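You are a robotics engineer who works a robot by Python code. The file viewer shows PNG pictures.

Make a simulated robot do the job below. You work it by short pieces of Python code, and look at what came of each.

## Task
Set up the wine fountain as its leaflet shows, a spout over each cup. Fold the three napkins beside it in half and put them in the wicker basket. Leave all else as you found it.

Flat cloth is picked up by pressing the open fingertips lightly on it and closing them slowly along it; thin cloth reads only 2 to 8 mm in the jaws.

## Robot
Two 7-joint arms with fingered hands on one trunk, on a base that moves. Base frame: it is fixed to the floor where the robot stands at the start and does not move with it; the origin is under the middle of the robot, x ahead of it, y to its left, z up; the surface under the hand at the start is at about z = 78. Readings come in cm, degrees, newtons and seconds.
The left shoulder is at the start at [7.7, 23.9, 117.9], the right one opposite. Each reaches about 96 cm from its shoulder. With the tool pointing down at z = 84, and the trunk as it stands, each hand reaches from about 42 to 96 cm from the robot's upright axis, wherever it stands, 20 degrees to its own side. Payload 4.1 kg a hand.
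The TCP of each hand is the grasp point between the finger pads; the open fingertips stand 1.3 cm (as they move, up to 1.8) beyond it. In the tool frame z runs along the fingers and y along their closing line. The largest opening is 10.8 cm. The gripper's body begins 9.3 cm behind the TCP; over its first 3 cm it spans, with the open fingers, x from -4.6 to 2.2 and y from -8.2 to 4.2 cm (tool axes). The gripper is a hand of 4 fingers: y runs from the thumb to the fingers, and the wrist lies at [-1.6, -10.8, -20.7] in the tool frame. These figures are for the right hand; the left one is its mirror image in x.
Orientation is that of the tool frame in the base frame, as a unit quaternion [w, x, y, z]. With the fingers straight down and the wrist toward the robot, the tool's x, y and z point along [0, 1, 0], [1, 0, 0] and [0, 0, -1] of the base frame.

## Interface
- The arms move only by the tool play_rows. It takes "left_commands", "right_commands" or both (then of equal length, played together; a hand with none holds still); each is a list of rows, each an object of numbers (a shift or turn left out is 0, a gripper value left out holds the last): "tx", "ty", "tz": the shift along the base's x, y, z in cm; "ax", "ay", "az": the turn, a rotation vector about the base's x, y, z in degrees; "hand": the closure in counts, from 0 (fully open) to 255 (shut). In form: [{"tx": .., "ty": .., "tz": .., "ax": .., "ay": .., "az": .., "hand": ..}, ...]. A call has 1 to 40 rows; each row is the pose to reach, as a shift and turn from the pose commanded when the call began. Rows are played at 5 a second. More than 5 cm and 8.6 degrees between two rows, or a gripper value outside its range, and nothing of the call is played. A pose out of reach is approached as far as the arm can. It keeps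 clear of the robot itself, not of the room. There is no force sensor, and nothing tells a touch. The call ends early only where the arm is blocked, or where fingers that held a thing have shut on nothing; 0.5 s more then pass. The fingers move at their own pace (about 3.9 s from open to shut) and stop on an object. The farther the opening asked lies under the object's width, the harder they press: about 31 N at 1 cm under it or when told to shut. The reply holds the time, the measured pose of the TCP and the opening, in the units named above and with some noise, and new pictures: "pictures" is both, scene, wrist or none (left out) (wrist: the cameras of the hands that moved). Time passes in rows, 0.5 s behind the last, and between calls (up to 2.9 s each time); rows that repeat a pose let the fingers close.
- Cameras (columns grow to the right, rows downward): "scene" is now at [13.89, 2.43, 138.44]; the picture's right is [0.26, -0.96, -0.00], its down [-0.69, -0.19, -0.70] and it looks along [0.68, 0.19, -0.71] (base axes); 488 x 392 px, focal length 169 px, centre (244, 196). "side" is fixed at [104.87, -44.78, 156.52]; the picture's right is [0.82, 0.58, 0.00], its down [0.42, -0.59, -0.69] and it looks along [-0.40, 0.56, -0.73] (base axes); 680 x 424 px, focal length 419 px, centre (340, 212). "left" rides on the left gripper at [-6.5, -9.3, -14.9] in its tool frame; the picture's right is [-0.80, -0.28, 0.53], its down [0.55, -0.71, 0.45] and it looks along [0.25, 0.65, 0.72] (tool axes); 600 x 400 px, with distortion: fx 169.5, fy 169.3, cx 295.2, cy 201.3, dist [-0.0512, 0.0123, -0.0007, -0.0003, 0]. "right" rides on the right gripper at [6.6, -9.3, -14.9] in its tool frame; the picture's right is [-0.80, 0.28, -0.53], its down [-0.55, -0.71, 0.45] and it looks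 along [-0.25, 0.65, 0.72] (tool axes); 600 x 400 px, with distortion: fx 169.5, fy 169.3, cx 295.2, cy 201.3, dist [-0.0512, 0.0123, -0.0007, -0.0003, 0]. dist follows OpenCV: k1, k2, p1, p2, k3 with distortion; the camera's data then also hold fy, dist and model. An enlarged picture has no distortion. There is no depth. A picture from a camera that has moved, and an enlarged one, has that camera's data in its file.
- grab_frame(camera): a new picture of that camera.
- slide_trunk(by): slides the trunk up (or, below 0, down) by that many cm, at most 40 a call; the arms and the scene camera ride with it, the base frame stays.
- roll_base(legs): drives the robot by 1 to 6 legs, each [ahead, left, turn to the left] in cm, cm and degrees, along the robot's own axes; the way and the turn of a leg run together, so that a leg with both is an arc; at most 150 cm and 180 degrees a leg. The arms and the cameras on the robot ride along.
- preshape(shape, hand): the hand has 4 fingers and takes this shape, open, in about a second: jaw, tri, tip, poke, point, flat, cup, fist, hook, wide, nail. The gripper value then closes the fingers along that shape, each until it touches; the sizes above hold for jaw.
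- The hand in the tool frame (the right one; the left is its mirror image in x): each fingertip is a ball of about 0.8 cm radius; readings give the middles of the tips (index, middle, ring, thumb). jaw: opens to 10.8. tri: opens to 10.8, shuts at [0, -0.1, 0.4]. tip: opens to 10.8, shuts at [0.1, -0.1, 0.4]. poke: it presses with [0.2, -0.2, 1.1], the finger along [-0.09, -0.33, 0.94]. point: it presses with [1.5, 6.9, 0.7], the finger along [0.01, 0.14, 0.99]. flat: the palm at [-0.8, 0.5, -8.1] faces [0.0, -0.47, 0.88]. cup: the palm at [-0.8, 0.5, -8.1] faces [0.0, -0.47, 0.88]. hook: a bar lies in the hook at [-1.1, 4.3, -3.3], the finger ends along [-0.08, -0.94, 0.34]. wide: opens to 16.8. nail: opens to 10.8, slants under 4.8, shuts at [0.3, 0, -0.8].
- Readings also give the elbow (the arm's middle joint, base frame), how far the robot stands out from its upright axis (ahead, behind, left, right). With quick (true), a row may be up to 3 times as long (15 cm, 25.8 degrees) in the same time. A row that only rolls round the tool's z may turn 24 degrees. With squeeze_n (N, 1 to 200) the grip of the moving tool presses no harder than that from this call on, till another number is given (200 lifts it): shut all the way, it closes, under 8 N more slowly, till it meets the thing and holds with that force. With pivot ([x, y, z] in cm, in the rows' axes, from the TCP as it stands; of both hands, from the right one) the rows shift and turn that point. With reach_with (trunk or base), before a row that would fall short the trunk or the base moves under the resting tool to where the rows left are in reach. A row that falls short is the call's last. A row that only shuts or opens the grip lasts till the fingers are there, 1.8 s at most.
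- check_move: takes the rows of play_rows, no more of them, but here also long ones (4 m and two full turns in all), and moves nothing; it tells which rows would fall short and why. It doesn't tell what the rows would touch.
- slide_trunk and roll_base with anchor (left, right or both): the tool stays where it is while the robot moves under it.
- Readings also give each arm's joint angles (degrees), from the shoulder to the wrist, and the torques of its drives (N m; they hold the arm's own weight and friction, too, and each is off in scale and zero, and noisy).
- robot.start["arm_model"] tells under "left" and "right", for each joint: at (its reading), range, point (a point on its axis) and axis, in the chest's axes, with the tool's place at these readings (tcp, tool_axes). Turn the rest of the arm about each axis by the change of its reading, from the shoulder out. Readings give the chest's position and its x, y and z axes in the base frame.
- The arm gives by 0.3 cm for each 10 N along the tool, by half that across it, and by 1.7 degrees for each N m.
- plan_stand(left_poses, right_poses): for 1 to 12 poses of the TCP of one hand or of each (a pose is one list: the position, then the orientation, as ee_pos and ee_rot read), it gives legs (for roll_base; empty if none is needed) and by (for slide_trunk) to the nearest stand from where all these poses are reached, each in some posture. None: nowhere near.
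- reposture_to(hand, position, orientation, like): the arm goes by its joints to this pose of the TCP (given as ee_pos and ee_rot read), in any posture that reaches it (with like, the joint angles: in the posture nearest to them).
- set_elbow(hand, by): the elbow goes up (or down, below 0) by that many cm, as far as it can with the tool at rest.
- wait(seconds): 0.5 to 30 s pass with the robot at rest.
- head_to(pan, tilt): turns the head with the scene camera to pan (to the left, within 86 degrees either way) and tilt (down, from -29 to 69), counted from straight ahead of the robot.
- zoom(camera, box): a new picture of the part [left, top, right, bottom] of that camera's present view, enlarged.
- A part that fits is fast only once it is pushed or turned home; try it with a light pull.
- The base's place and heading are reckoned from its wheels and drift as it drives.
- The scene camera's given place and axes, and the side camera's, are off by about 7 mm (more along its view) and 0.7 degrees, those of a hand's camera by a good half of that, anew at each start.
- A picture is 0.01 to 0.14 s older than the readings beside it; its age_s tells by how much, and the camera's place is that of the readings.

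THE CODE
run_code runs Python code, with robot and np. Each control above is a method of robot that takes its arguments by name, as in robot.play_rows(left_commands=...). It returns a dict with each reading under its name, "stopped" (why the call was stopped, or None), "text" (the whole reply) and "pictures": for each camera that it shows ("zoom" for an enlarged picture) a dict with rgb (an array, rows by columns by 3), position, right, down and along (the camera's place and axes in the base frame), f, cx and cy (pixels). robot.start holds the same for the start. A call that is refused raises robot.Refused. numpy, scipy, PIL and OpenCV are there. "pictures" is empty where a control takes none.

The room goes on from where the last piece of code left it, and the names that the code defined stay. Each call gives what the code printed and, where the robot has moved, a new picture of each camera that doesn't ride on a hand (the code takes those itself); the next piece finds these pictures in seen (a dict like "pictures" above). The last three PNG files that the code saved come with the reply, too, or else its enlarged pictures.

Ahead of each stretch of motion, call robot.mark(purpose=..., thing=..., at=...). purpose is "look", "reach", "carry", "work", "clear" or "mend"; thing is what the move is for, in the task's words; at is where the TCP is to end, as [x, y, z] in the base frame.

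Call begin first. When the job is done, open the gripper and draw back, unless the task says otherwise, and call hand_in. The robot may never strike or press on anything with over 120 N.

Request:
begin()

```text
The code runs in /workdir/runs/start0.
time_s: 0.0
left_ee_pos: [55.5, 38.3, 95.86]
left_ee_rot: [0.0, 0.707, 0.707, -0.001]
left_opening: 10.76
left_shape: jaw
left_fingertips: [[-0.92, 6.06, 0.44], [1.0, 6.14, 0.47], [2.77, 6.14, 0.04], [0.64, -6.09, 0.23]]
left_joint angles: [17.6, 66.5, -12.2, 132.2, 49.0, -84.0, 48.0]
left_joint torques: [12.96, 13.14, 9.28, 2.66, -1.32, 0.52, -0.27]
left_elbow: [18.3, 58.1, 104.0]
right_ee_pos: [55.22, -10.36, 94.62]
right_ee_rot: [0.001, 0.706, 0.708, -0.001]
right_opening: 10.79
right_shape: jaw
right_fingertips: [[0.84, 6.09, 0.42], [-1.03, 6.14, 0.44], [-2.82, 6.31, 0.03], [-0.7, -6.1, 0.22]]
right_joint angles: [65.6, 50.3, -54.2, 120.3, -131.2, 93.2, -105.1]
right_joint torques: [18.96, 7.4, 9.11, 0.45, 0.04, -0.26, 0.02]
right_elbow: [40.2, -45.1, 112.9]
trunk travel left (down, up): [-68.4, 25.6]
robot x, y, heading: [-0.05, -0.23, -0.0]
stands out: [64.0, 29.0, 67.0, 52.0]
chest position: [0.43, 0.11, 117.74]
chest axes: [[1.0, 0.0, -0.0036], [0.0, 1.0, -0.0009], [0.0036, 0.0009, 1.0]]
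head pan, tilt: [15.3, 45.1]
at 0 s; pictures: scene, side
```

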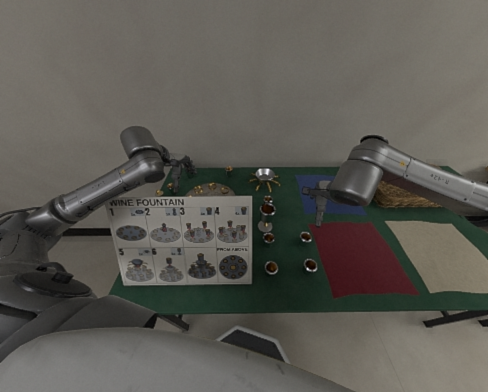

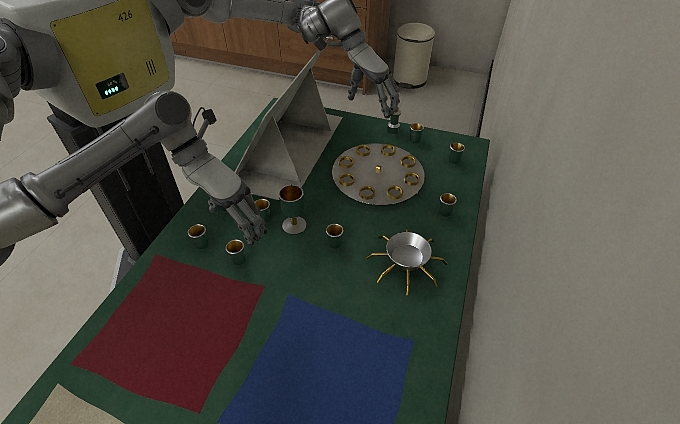

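```python
from PIL import Image
import os
def save(p,name):
    Image.fromarray(p['rgb'] if isinstance(p,dict) else p).save(name)
print(robot.start.keys())
r=robot.zoom(camera='scene',box=[105,190,260,290]); p=r['pictures']['zoom']; save(p,'a.png'); print(p['rgb'].shape,{k:v for k,v in p.items() if k!='rgb'})
r=robot.zoom(camera='scene',box=[108,195,188,255]); p=r['pictures']['zoom']; save(p,'b.png')
r=robot.zoom(camera='scene',box=[180,195,260,255]); p=r['pictures']['zoom']; save(p,'c.png')
print(r['text'])
```

```text
dict_keys(['stopped', 'text', 'time_s', 'left_ee_pos', 'left_ee_rot', 'left_opening', 'left_shape', 'left_fingertips', 'left_joint angles', 'left_joint torques', 'left_elbow', 'right_ee_pos', 'right_ee_rot', 'right_opening', 'right_shape', 'right_fingertips', 'right_joint angles', 'right_joint torques', 'right_elbow', 'trunk travel left (down, up)', 'robot x, y, heading', 'stands out', 'chest position', 'chest axes', 'head pan, tilt', 'pictures', 'arm_model'])
(392, 488, 3) {'position': array([ 13.89,   2.43, 138.44]), 'right': array([ 2.645e-01, -9.644e-01, -1.000e-04]), 'down': array([-0.6853, -0.1879, -0.7036]), 'along': array([ 0.6786,  0.1862, -0.7106]), 'f': 532.3, 'cx': 437.6, 'cy': 57.5, 'age_s': 0.104}
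6.10 times; it has an f, cx and cy of its own
at 0 s; pictures: a.png, b.png, c.png
```

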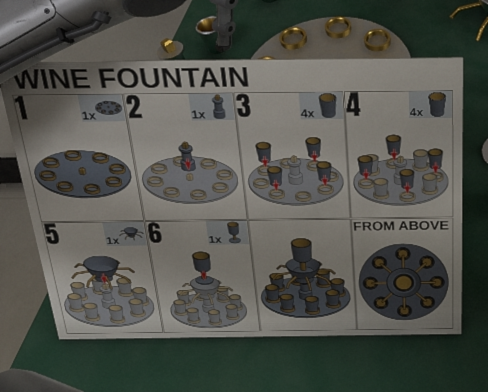

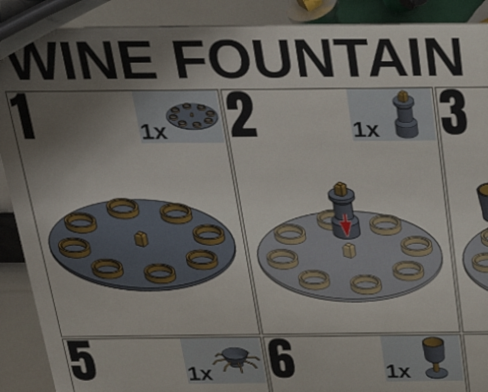

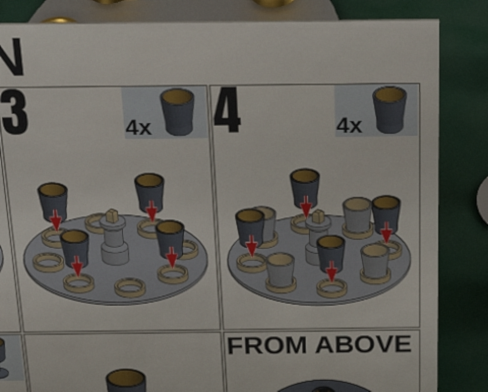

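```python
def Z(cam,box,name,scale=2):
    r=robot.zoom(camera=cam,box=box); p=r['pictures']['zoom']
    im=Image.fromarray(p['rgb']); 
    if scale!=1: im=im.resize((int(im.width*scale),int(im.height*scale)),Image.BICUBIC)
    im.save(name); return p
Z('scene',[113,235,188,290],'a.png');Z('scene',[180,235,255,290],'b.png');Z('side',[320,90,490,230],'c.png',1.5)
```

```text
at 0 s; pictures: a.png, b.png, c.png
```

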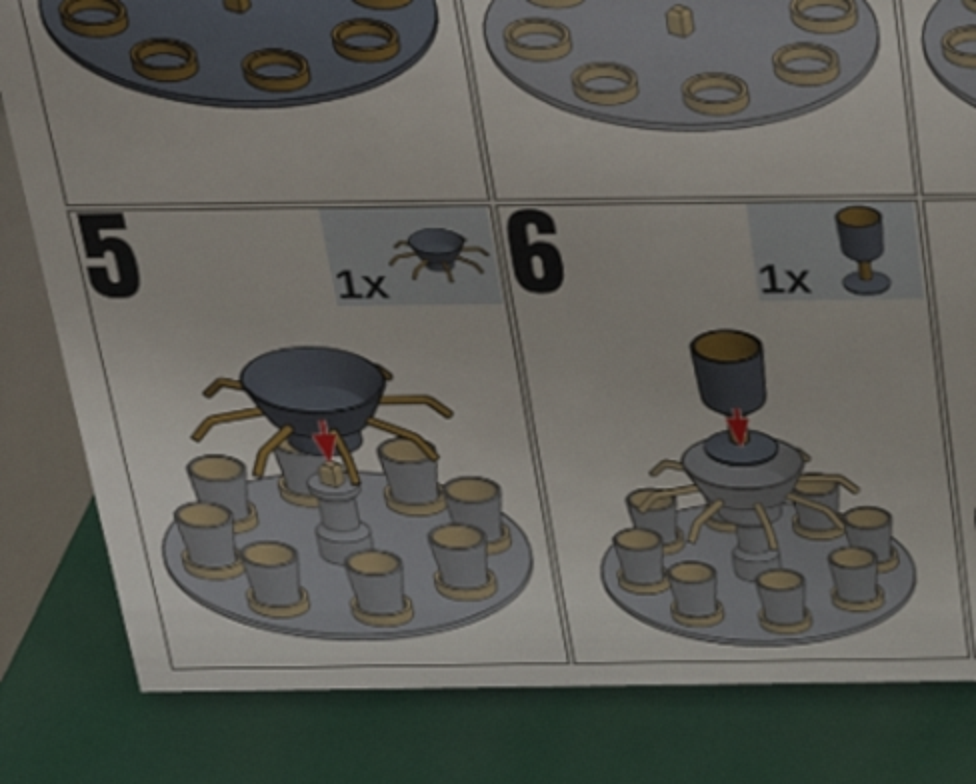

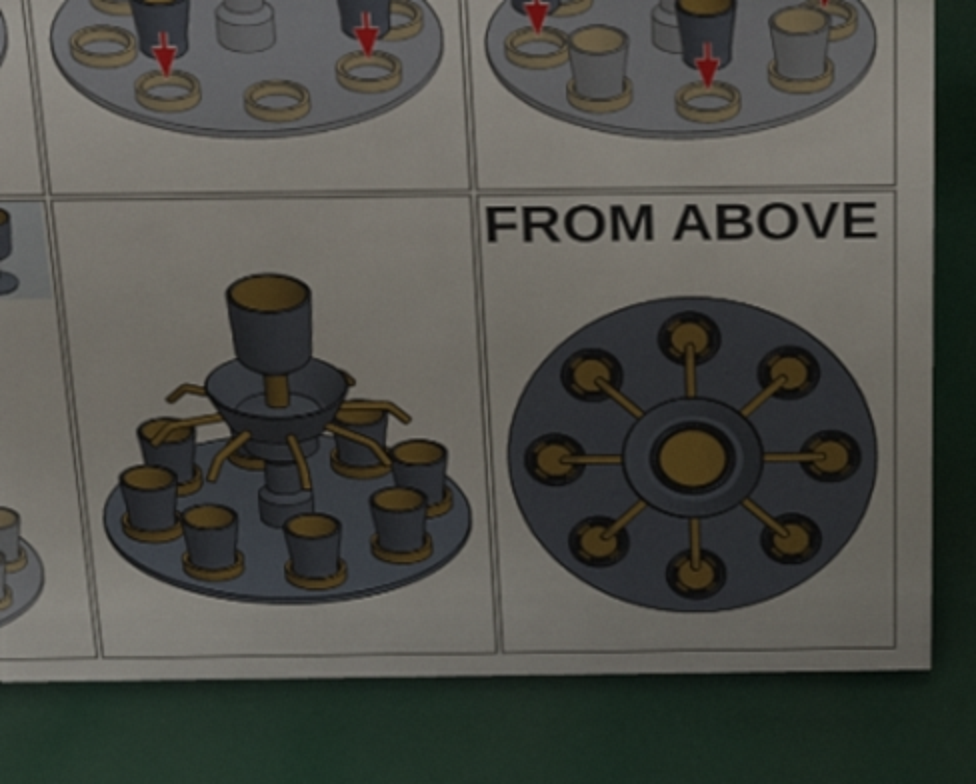

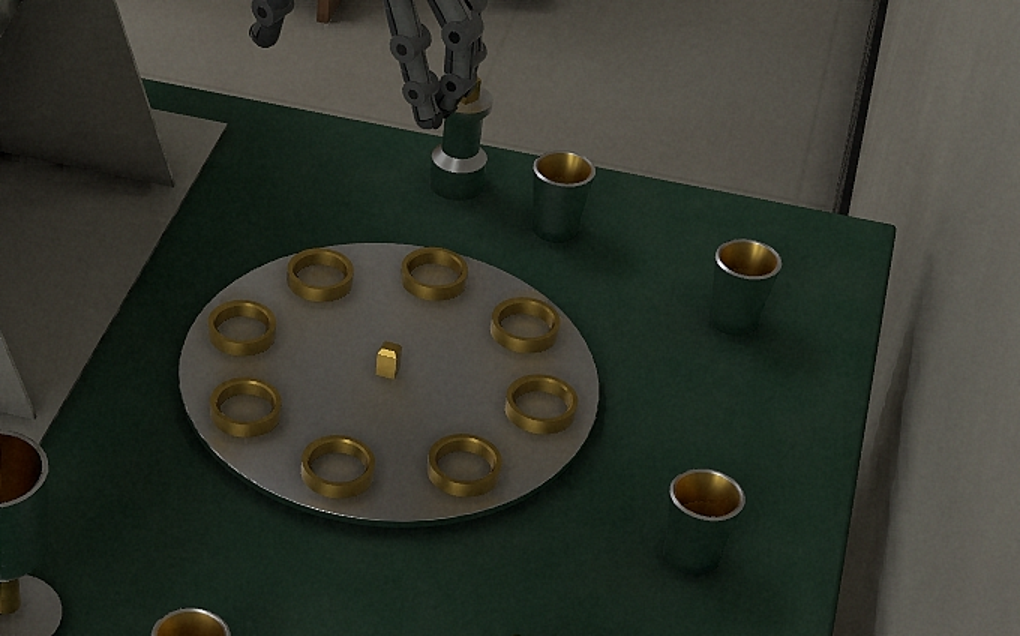

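```python
def G(cam,name=None,scale=2):
    r=robot.grab_frame(camera=cam); p=r['pictures'][cam]
    if name:
        im=Image.fromarray(p['rgb']); im=im.resize((int(im.width*scale),int(im.height*scale)),Image.BICUBIC); im.save(name)
    return p
pl=G('left','a.png');pr=G('right','b.png');ps=G('side','c.png')
for p in (pl,pr,ps): print({k:v for k,v in p.items() if k!='rgb'})
print(robot.start['arm_model'])
```

```text
{'position': array([ 46.16,  31.75, 110.69]), 'right': array([-0.2851, -0.7987, -0.5299]), 'down': array([-0.7075,  0.5484, -0.4458]), 'along': array([ 0.6465,  0.2478, -0.7214]), 'f': 169.5, 'cx': 295.2, 'cy': 201.3, 'fy': 169.3, 'dist': array([-0.0512,  0.0123, -0.0007, -0.0003,  0.    ]), 'model': 'radial', 'age_s': 0.079}
{'position': array([ 45.87,  -3.81, 109.56]), 'right': array([ 0.2849, -0.7968,  0.5328]), 'down': array([-0.7063, -0.5504, -0.4454]), 'along': array([ 0.6481, -0.2495, -0.7196]), 'f': 169.5, 'cx': 295.2, 'cy': 201.3, 'fy': 169.3, 'dist': array([-0.0512,  0.0123, -0.0007, -0.0003,  0.    ]), 'model': 'radial', 'age_s': 0.087}
{'position': array([104.87, -44.78, 156.52]), 'right': array([0.8157, 0.5784, 0.    ]), 'down': array([ 0.4206, -0.5931, -0.6865]), 'along': array([-0.3971,  0.56  , -0.7271]), 'f': 419.0, 'cx': 340.0, 'cy': 212.0, 'age_s': 0.1}
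{'left': {'at': [17.61, 66.53, -12.24, 132.19, 49.03, -84.0, 48.0], 'range': [[-66.0, 170.0], [-23.0, 147.0], [-147.0, 147.0], [2.0, 144.0], [-164.0, 164.0], [-115.0, 115.0], [-172.0, 172.0]], 'point': [[6.57, 16.46, 0.07], [7.23, 23.79, 0.18], [9.51, 34.22, -4.05], [17.92, 58.02, -13.59], [26.72, 51.97, -10.86], [43.88, 39.74, -0.74], [47.21, 39.74, -5.12]], 'axis': [[0.0011, -0.9551, -0.2964], [0.9521, -0.0897, 0.2923], [-0.1984, -0.9086, 0.3676], [0.0255, -0.3797, -0.9248], [-0.5927, 0.7392, -0.3198], [-0.5912, -0.669, -0.4506], [-0.606, -0.0003, 0.7955]], 'slides': [False, False, False, False, False, False, False], 'tcp': [54.81, 38.13, -21.38], 'tool_axes': [[0.0, 1.0, 0.0004], [1.0, 0.0, 0.0052], [0.0052, 0.0004, -1.0]]}, 'right': {'at': [65.57, 50.33, -54.18, 120.31, -131.17, 93.15, -105.06], 'range': [[-66.0, 170.0], [-23.0, 147.0], [-147.0, 147.0], [2.0, 144.0], [-164.0, 164.0], [-115.0, 115.0], [-172.0, 172.0]], 'point': [[6.57, -16.67, 0.04], [8.55, -23.66, 1.26], [17.31, -30.83, -0.66], [39.8, -45.2, -4.71], [44.72, -35.52, -2.81], [43.57, -12.18, -2.1], [46.91, -12.17, -6.47]], 'axis': [[-0.0011, -0.9556, 0.2946], [-0.4104, -0.2683, -0.8716], [0.763, -0.6245, -0.167], [0.0404, -0.2118, 0.9765], [0.1719, 0.9642, 0.202], [-0.7675, 0.2596, -0.5861], [0.6071, 0.0012, -0.7946]], 'slides': [False, False, False, False, False, False, False], 'tcp': [54.53, -10.53, -22.72], 'tool_axes': [[-0.0009, 1.0, 0.0008], [1.0, 0.0009, 0.0067], [0.0067, 0.0008, -1.0]]}}
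at 0 s; pictures: a.png, b.png, c.png
```

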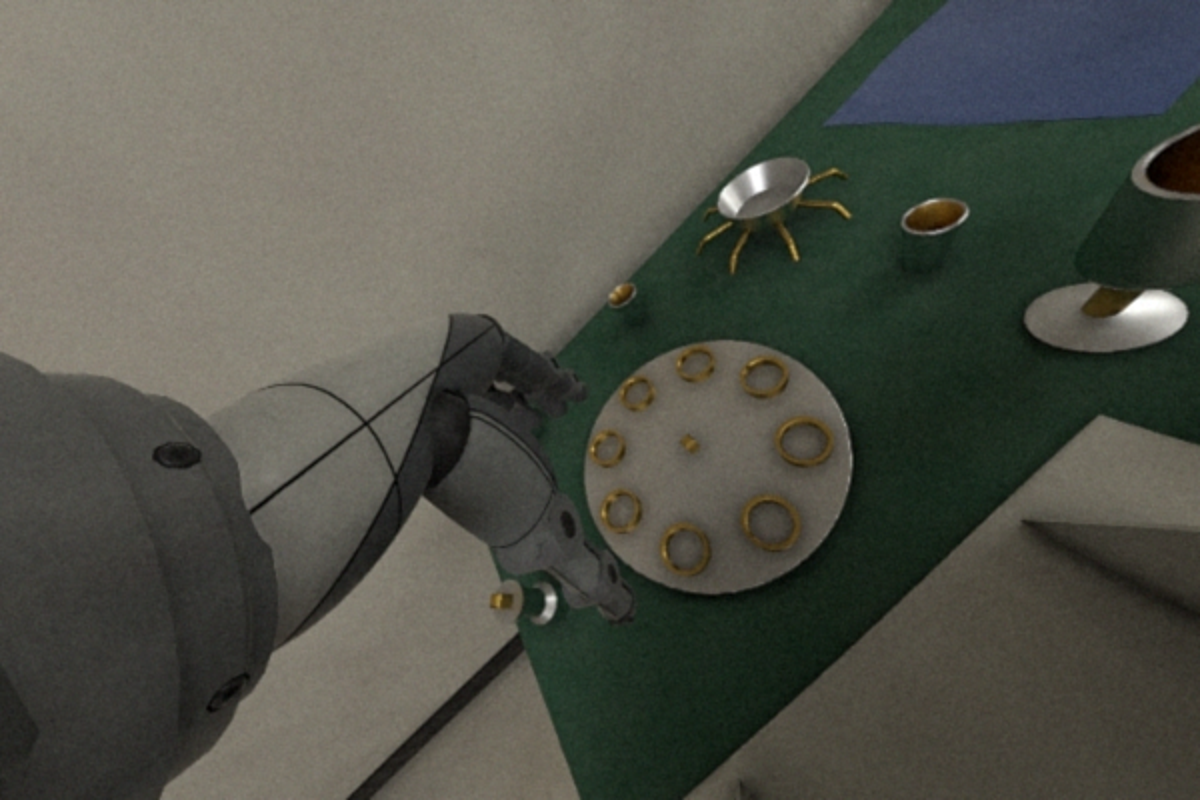

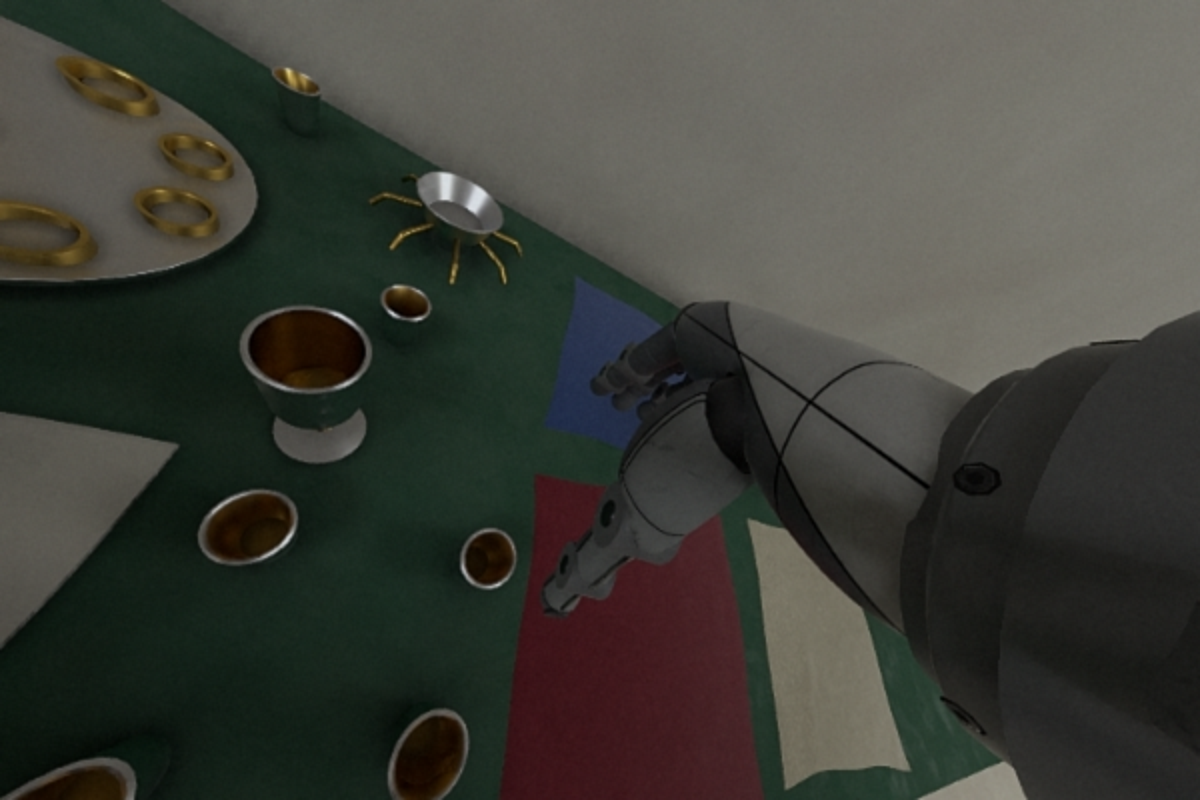

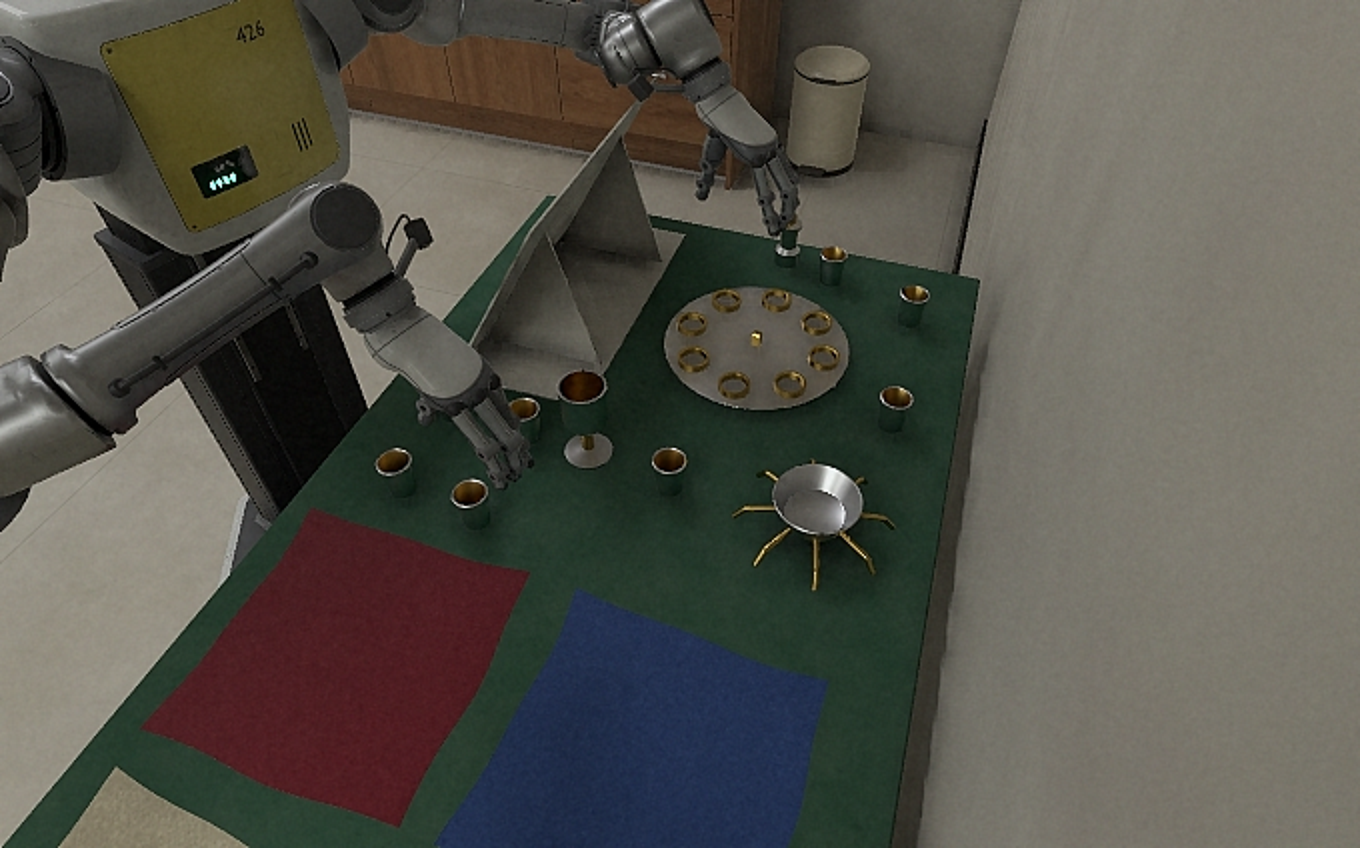

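```python
import cv2
from scipy.spatial.transform import Rotation as Rot
from scipy.optimize import least_squares
np.set_printoptions(precision=2,suppress=True,linewidth=150)
def camR(p):
    R=np.array([p['right'],p['down'],p['along']],float)
    u,s,vt=np.linalg.svd(R); return u@vt
def ray(p,u,v):
    fy=p.get('fy',p['f'])
    if 'dist' in p and p['dist'] is not None:
        K=np.array([[p['f'],0,p['cx']],[0,fy,p['cy']],[0,0,1]])
        x,y=cv2.undistortPointsIter(np.array([[[u,v]]],float),K,np.array(p['dist'],float),None,None,(3,100,1e-9))[0,0]
    else: x,y=(u-p['cx'])/p['f'],(v-p['cy'])/fy
    d=camR(p).T@np.array([x,y,1.]); return np.array(p['position'],float),d/np.linalg.norm(d)
def onz(p,u,v,z):
    o,d=ray(p,u,v); return o+d*(z-o[2])/d[2]
def proj(p,X):
    X=np.atleast_2d(np.array(X,float)); c=(X-p['position'])@camR(p).T
    x,y=c[:,0]/c[:,2],c[:,1]/c[:,2]
    if 'dist' in p and p['dist'] is not None:
        k1,k2,p1,p2,k3=p['dist']; r2=x*x+y*y; s=1+k1*r2+k2*r2**2+k3*r2**3
        x,y=x*s+2*p1*x*y+p2*(r2+2*x*x),y*s+p1*(r2+2*y*y)+2*p2*x*y
    return np.stack([p['f']*x+p['cx'],p.get('fy',p['f'])*y+p['cy']],1)
def tri(rays):
    A=np.zeros((3,3));b=np.zeros(3)
    for o,d in rays:
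        M=np.eye(3)-np.outer(d,d);A+=M;b+=M@o
    X=np.linalg.solve(A,b)
    return X,np.array([np.linalg.norm(np.cross(X-o,d)) for o,d in rays])
pc=G('scene')
for nm,obs in dict(peg=[(ps,378,168),(pl,344,221)],cupA=[(ps,334.3,230),(pl,467.5,108),(pr,203,151)],gob=[(ps,291.5,193),(pr,153,174)],bowl=[(ps,409,249),(pl,382,95),(pr,230,101)],
   cupF=[(ps,448,199.5),(pl,311,147.5),(pr,148,40)],redc=[(ps,264.5,286.5),(pr,267.5,237.5)],bluec=[(ps,289.5,295),(pr,273,214),(pl,582,57)],bluec2=[(ps,414,340.5),(pr,288.5,138.5),(pl,412,62.5)]).items():
    print(nm,*tri([ray(*o) for o in obs]))
Z('scene',[150,150,290,230],'a.png');Z('scene',[250,150,488,310],'b.png');Z('left',[230,260,320,330],'c.png')
```

```text
peg [61.99 34.31 79.93] [0.17 0.17]
cupA [66.8   6.74 82.86] [0.2  0.29 0.4 ]
gob [55.37  5.82 89.1 ] [0.19 0.19]
bowl [83.62 11.47 83.23] [0.26 0.53 0.54]
cupF [83.9  31.67 82.77] [0.42 0.11 0.49]
redc [ 61.53 -12.23  77.95] [0.16 0.16]
bluec [ 67.03 -10.88  77.67] [0.25 0.38 0.53]
bluec2 [94.38 -4.6  78.07] [0.11 0.47 0.53]
at 0 s; pictures: a.png, b.png, c.png
```

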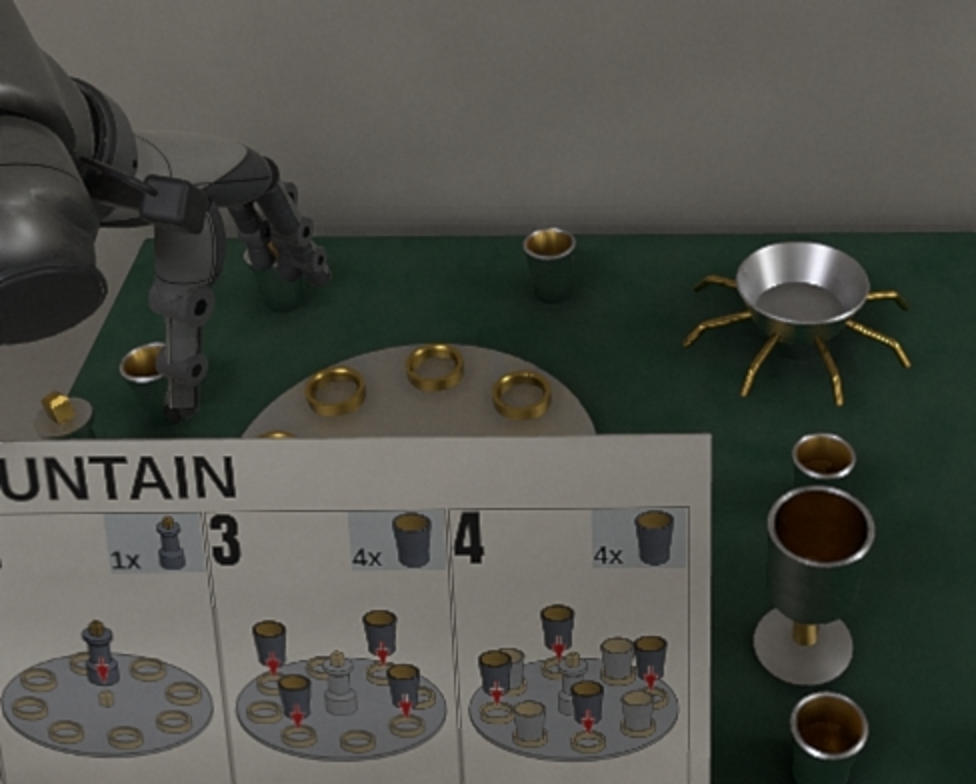

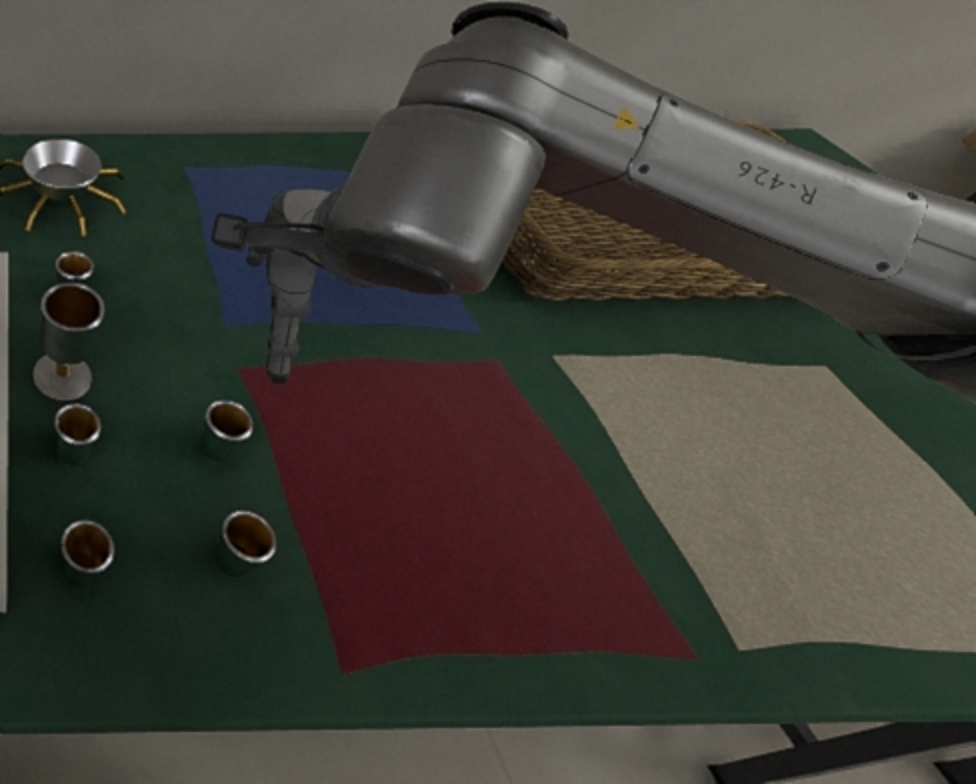

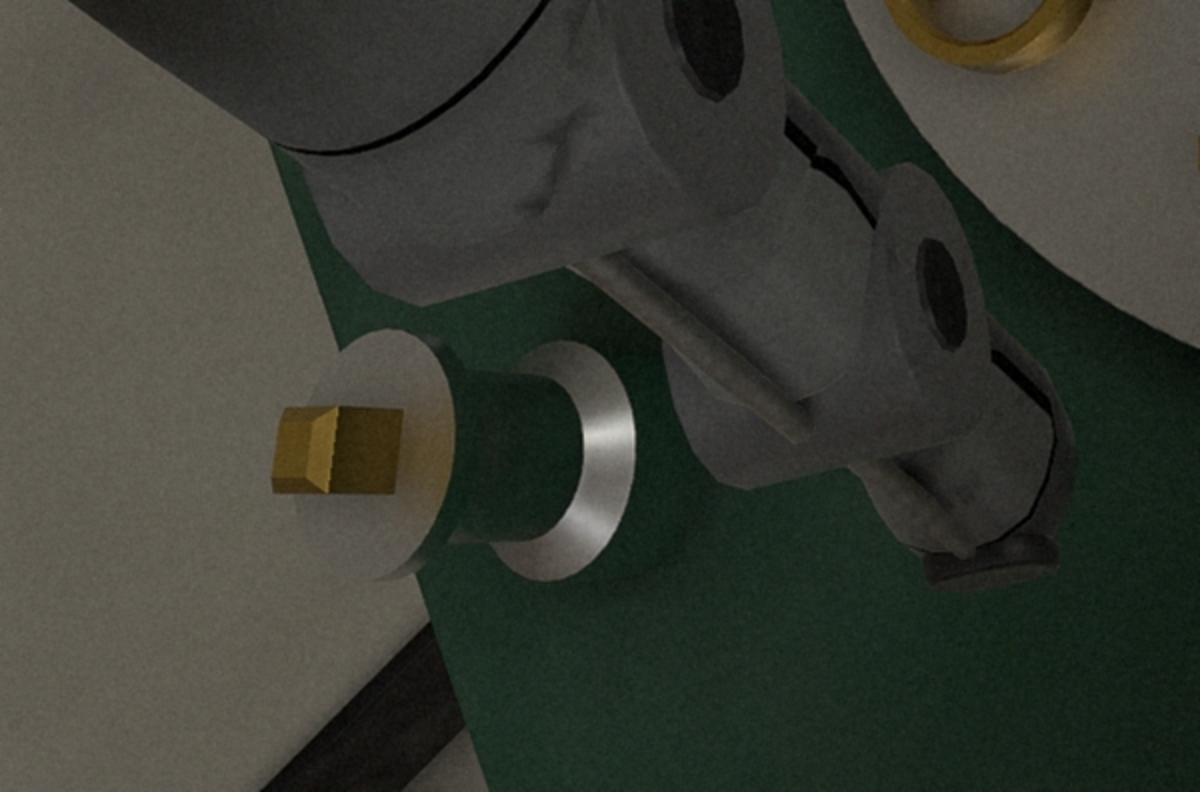

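```python
zl_tray=Z('left',[285,160,435,305],'a.png')
zl_peg=Z('left',[330,211,360,231],'b.png')
zs_peg=Z('side',[355,154,401,183],'c.png')
for p in (zl_tray,zl_peg,zs_peg): print(p['rgb'].shape,{k:v for k,v in p.items() if k!='rgb'})
```

```text
(396, 600, 3) {'position': array([ 46.16,  31.75, 110.69]), 'right': array([-0.29, -0.8 , -0.53]), 'down': array([-0.71,  0.55, -0.45]), 'along': array([ 0.65,  0.25, -0.72]), 'f': 443.1, 'cx': 122.2, 'cy': 111.4, 'age_s': 0.079}
(396, 600, 3) {'position': array([ 46.16,  31.75, 110.69]), 'right': array([-0.29, -0.8 , -0.53]), 'down': array([-0.71,  0.55, -0.45]), 'along': array([ 0.65,  0.25, -0.72]), 'f': 2525.7, 'cx': -446.9, 'cy': -99.0, 'age_s': 0.079}
(424, 680, 3) {'position': array([104.87, -44.78, 156.52]), 'right': array([0.82, 0.58, 0.  ]), 'down': array([ 0.42, -0.59, -0.69]), 'along': array([-0.4 ,  0.56, -0.73]), 'f': 6125.5, 'cx': -215.6, 'cy': 848.0, 'age_s': 0.1}
at 0 s; pictures: a.png, b.png, c.png
```

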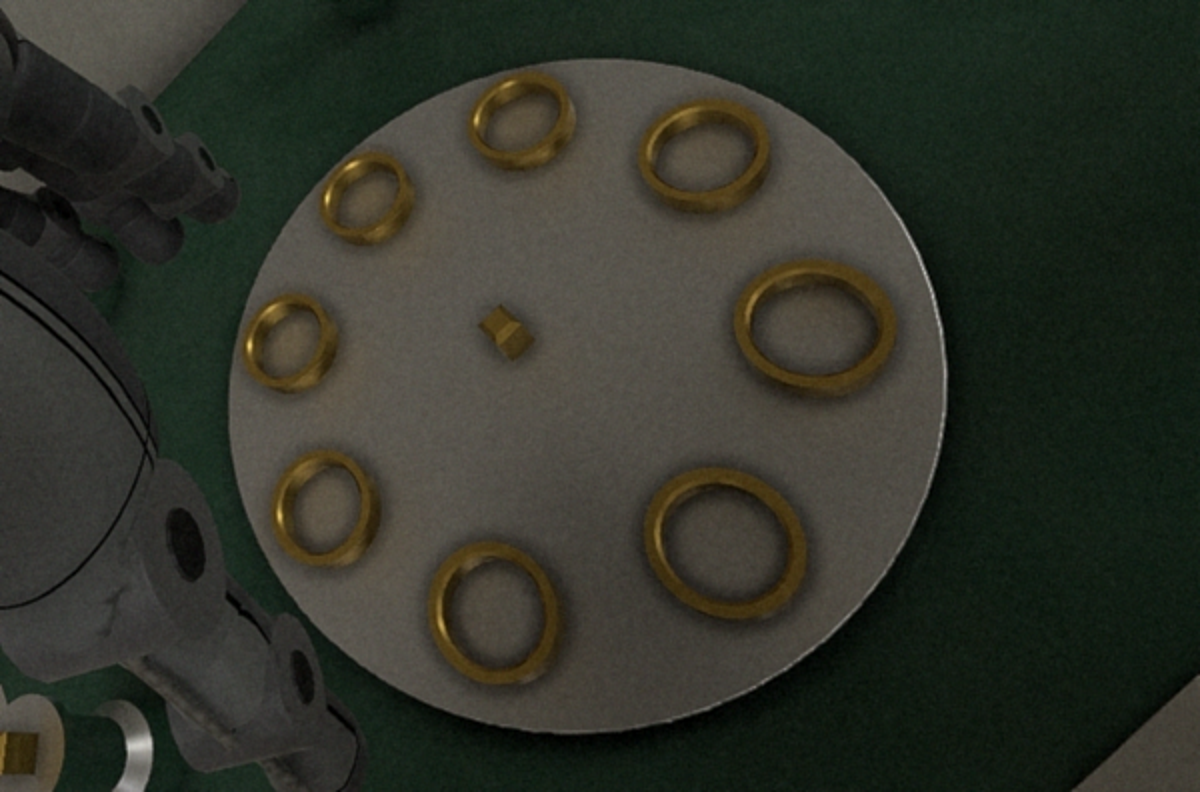

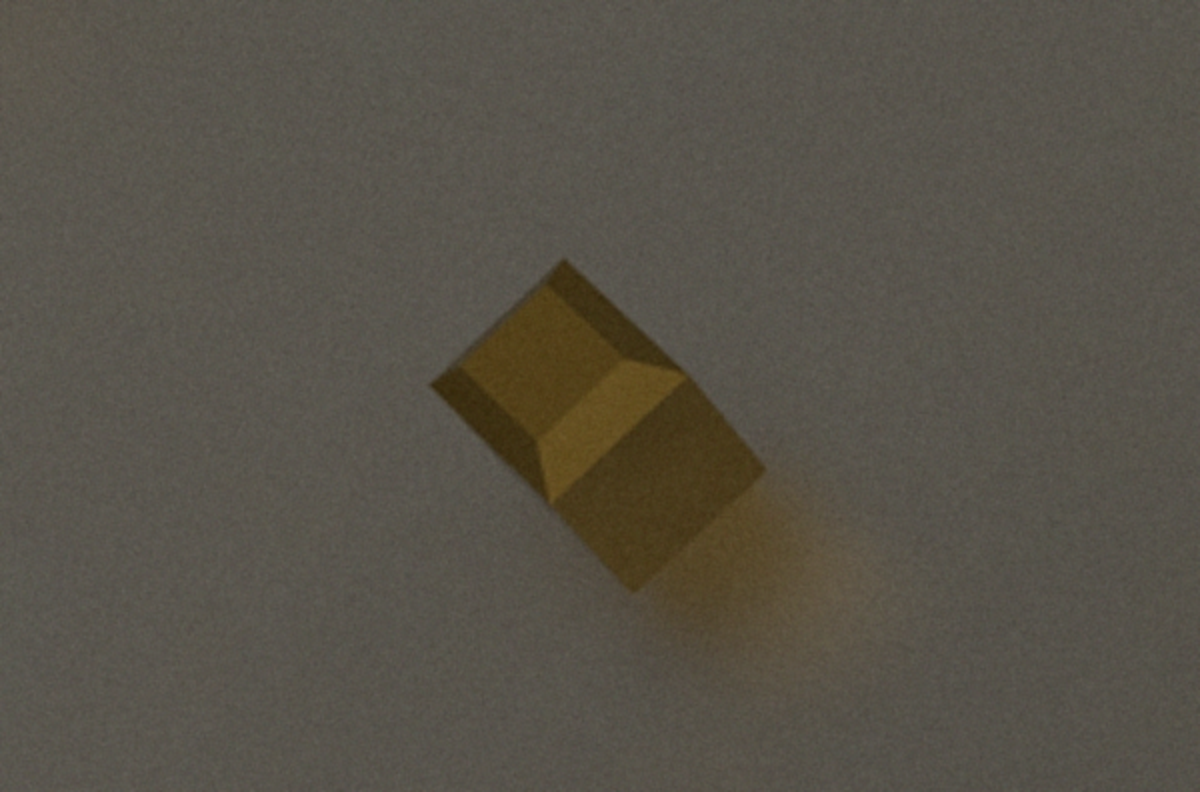

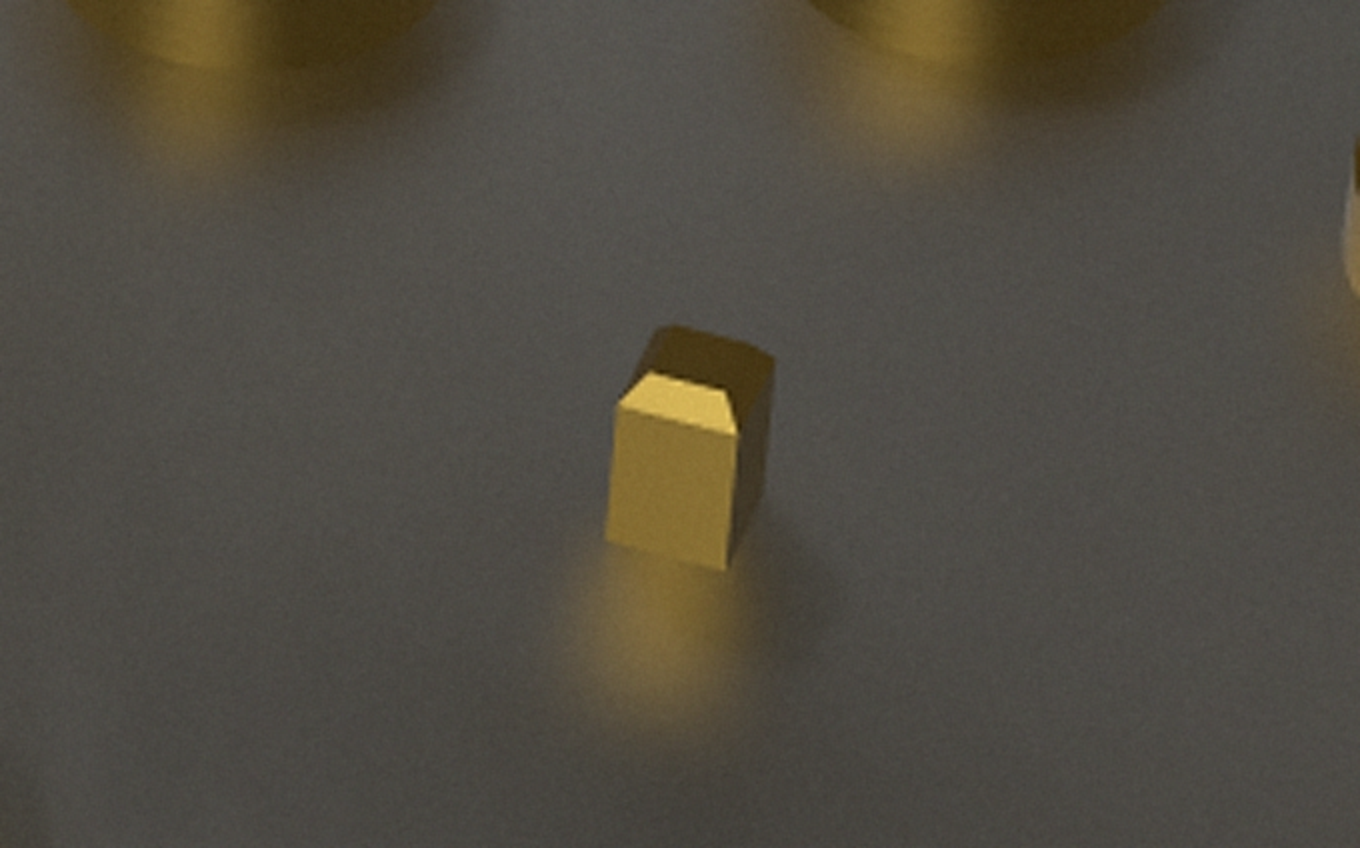

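```python
for a,b in [((550,502),(618,406)),((686,375),(737,436)),((635,592),(607,540)),((766,468),(727,569))]:
    pass
# peg corners in left zoom at assumed heights
for uv in [(431,385),(551,503),(686,375),(564,259)]: print('shoulder',onz(zl_peg,uv[0]/2,uv[1]/2,80.4))
for uv in [(618,406),(737,436),(776,359)]: print('side shoulder',onz(zs_peg,uv[0]/2,uv[1]/2,80.4))
for uv in [(607,540),(727,569)]: print('side foot',onz(zs_peg,uv[0]/2,uv[1]/2,78.6))
rings_px=[(520,117),(704,152),(815,324),(724,541),(493,611),(323,506),(289,341),(364,195)]
for uv in rings_px: print('ring',onz(zl_tray,uv[0]/2,uv[1]/2,79.6))
for uv in [(393.5,461),(469.5,493),(524,410),(668.5,460),(896,399),(914,294),(832,255)]: print('cup side',onz(ps,uv[0]/2,uv[1]/2,82.9))
for uv in [(488,558),(428,757),(248,526),(405,302)]: print('cup right',onz(pr,uv[0]/2,uv[1]/2,82.9))
for uv in [(272,266),(311,264),(269,237),(306,236)]: print('cup scene',onz(pc,uv[0],uv[1],82.9))
for uv in [(109,198),(249,197),(253,285),(124,287)]: print('leaf',ray(pc,*uv)[1])
z1=Z('side',[310,215,360,255],'a.png');z2=Z('side',[360,220,455,300],'b.png');z3=Z('side',[262,178,322,240],'c.png')
```

```text
shoulder [62.44 35.13 80.4 ]
shoulder [61.29 34.84 80.4 ]
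shoulder [61.57 33.7  80.4 ]
shoulder [62.73 33.97 80.4 ]
side shoulder [61.68 33.34 80.4 ]
side shoulder [62.83 33.62 80.4 ]
side shoulder [62.55 34.79 80.4 ]
side foot [61.62 33.45 78.6 ]
side foot [62.78 33.76 78.6 ]
ring [70.14 29.29 79.6 ]
ring [64.13 24.95 79.6 ]
ring [56.83 26.06 79.6 ]
ring [52.5  32.08 79.6 ]
ring [53.65 39.45 79.6 ]
ring [59.65 43.77 79.6 ]
ring [66.87 42.56 79.6 ]
ring [71.32 36.65 79.6 ]
cup side [ 40.97 -12.12  82.9 ]
cup side [ 51.57 -10.41  82.9 ]
cup side [47.67  2.77 82.9 ]
cup side [66.9   6.46 82.9 ]
cup side [84.1  30.94 82.9 ]
cup side [77.04 51.73 82.9 ]
cup side [63.1  53.34 82.9 ]
cup right [ 51.53 -10.21  82.9 ]
cup right [ 40.93 -12.01  82.9 ]
cup right [47.28  3.21 82.9 ]
cup right [67.13  7.09 82.9 ]
cup scene [38.21 -0.41 82.9 ]
cup scene [ 42.27 -12.75  82.9 ]
cup scene [48.65  2.31 82.9 ]
cup scene [ 52.74 -10.99  82.9 ]
leaf [ 0.36  0.75 -0.56]
leaf [ 0.68  0.16 -0.71]
leaf [ 0.29  0.03 -0.96]
leaf [ 0.09  0.57 -0.81]
at 0 s; pictures: a.png, b.png, c.png
```

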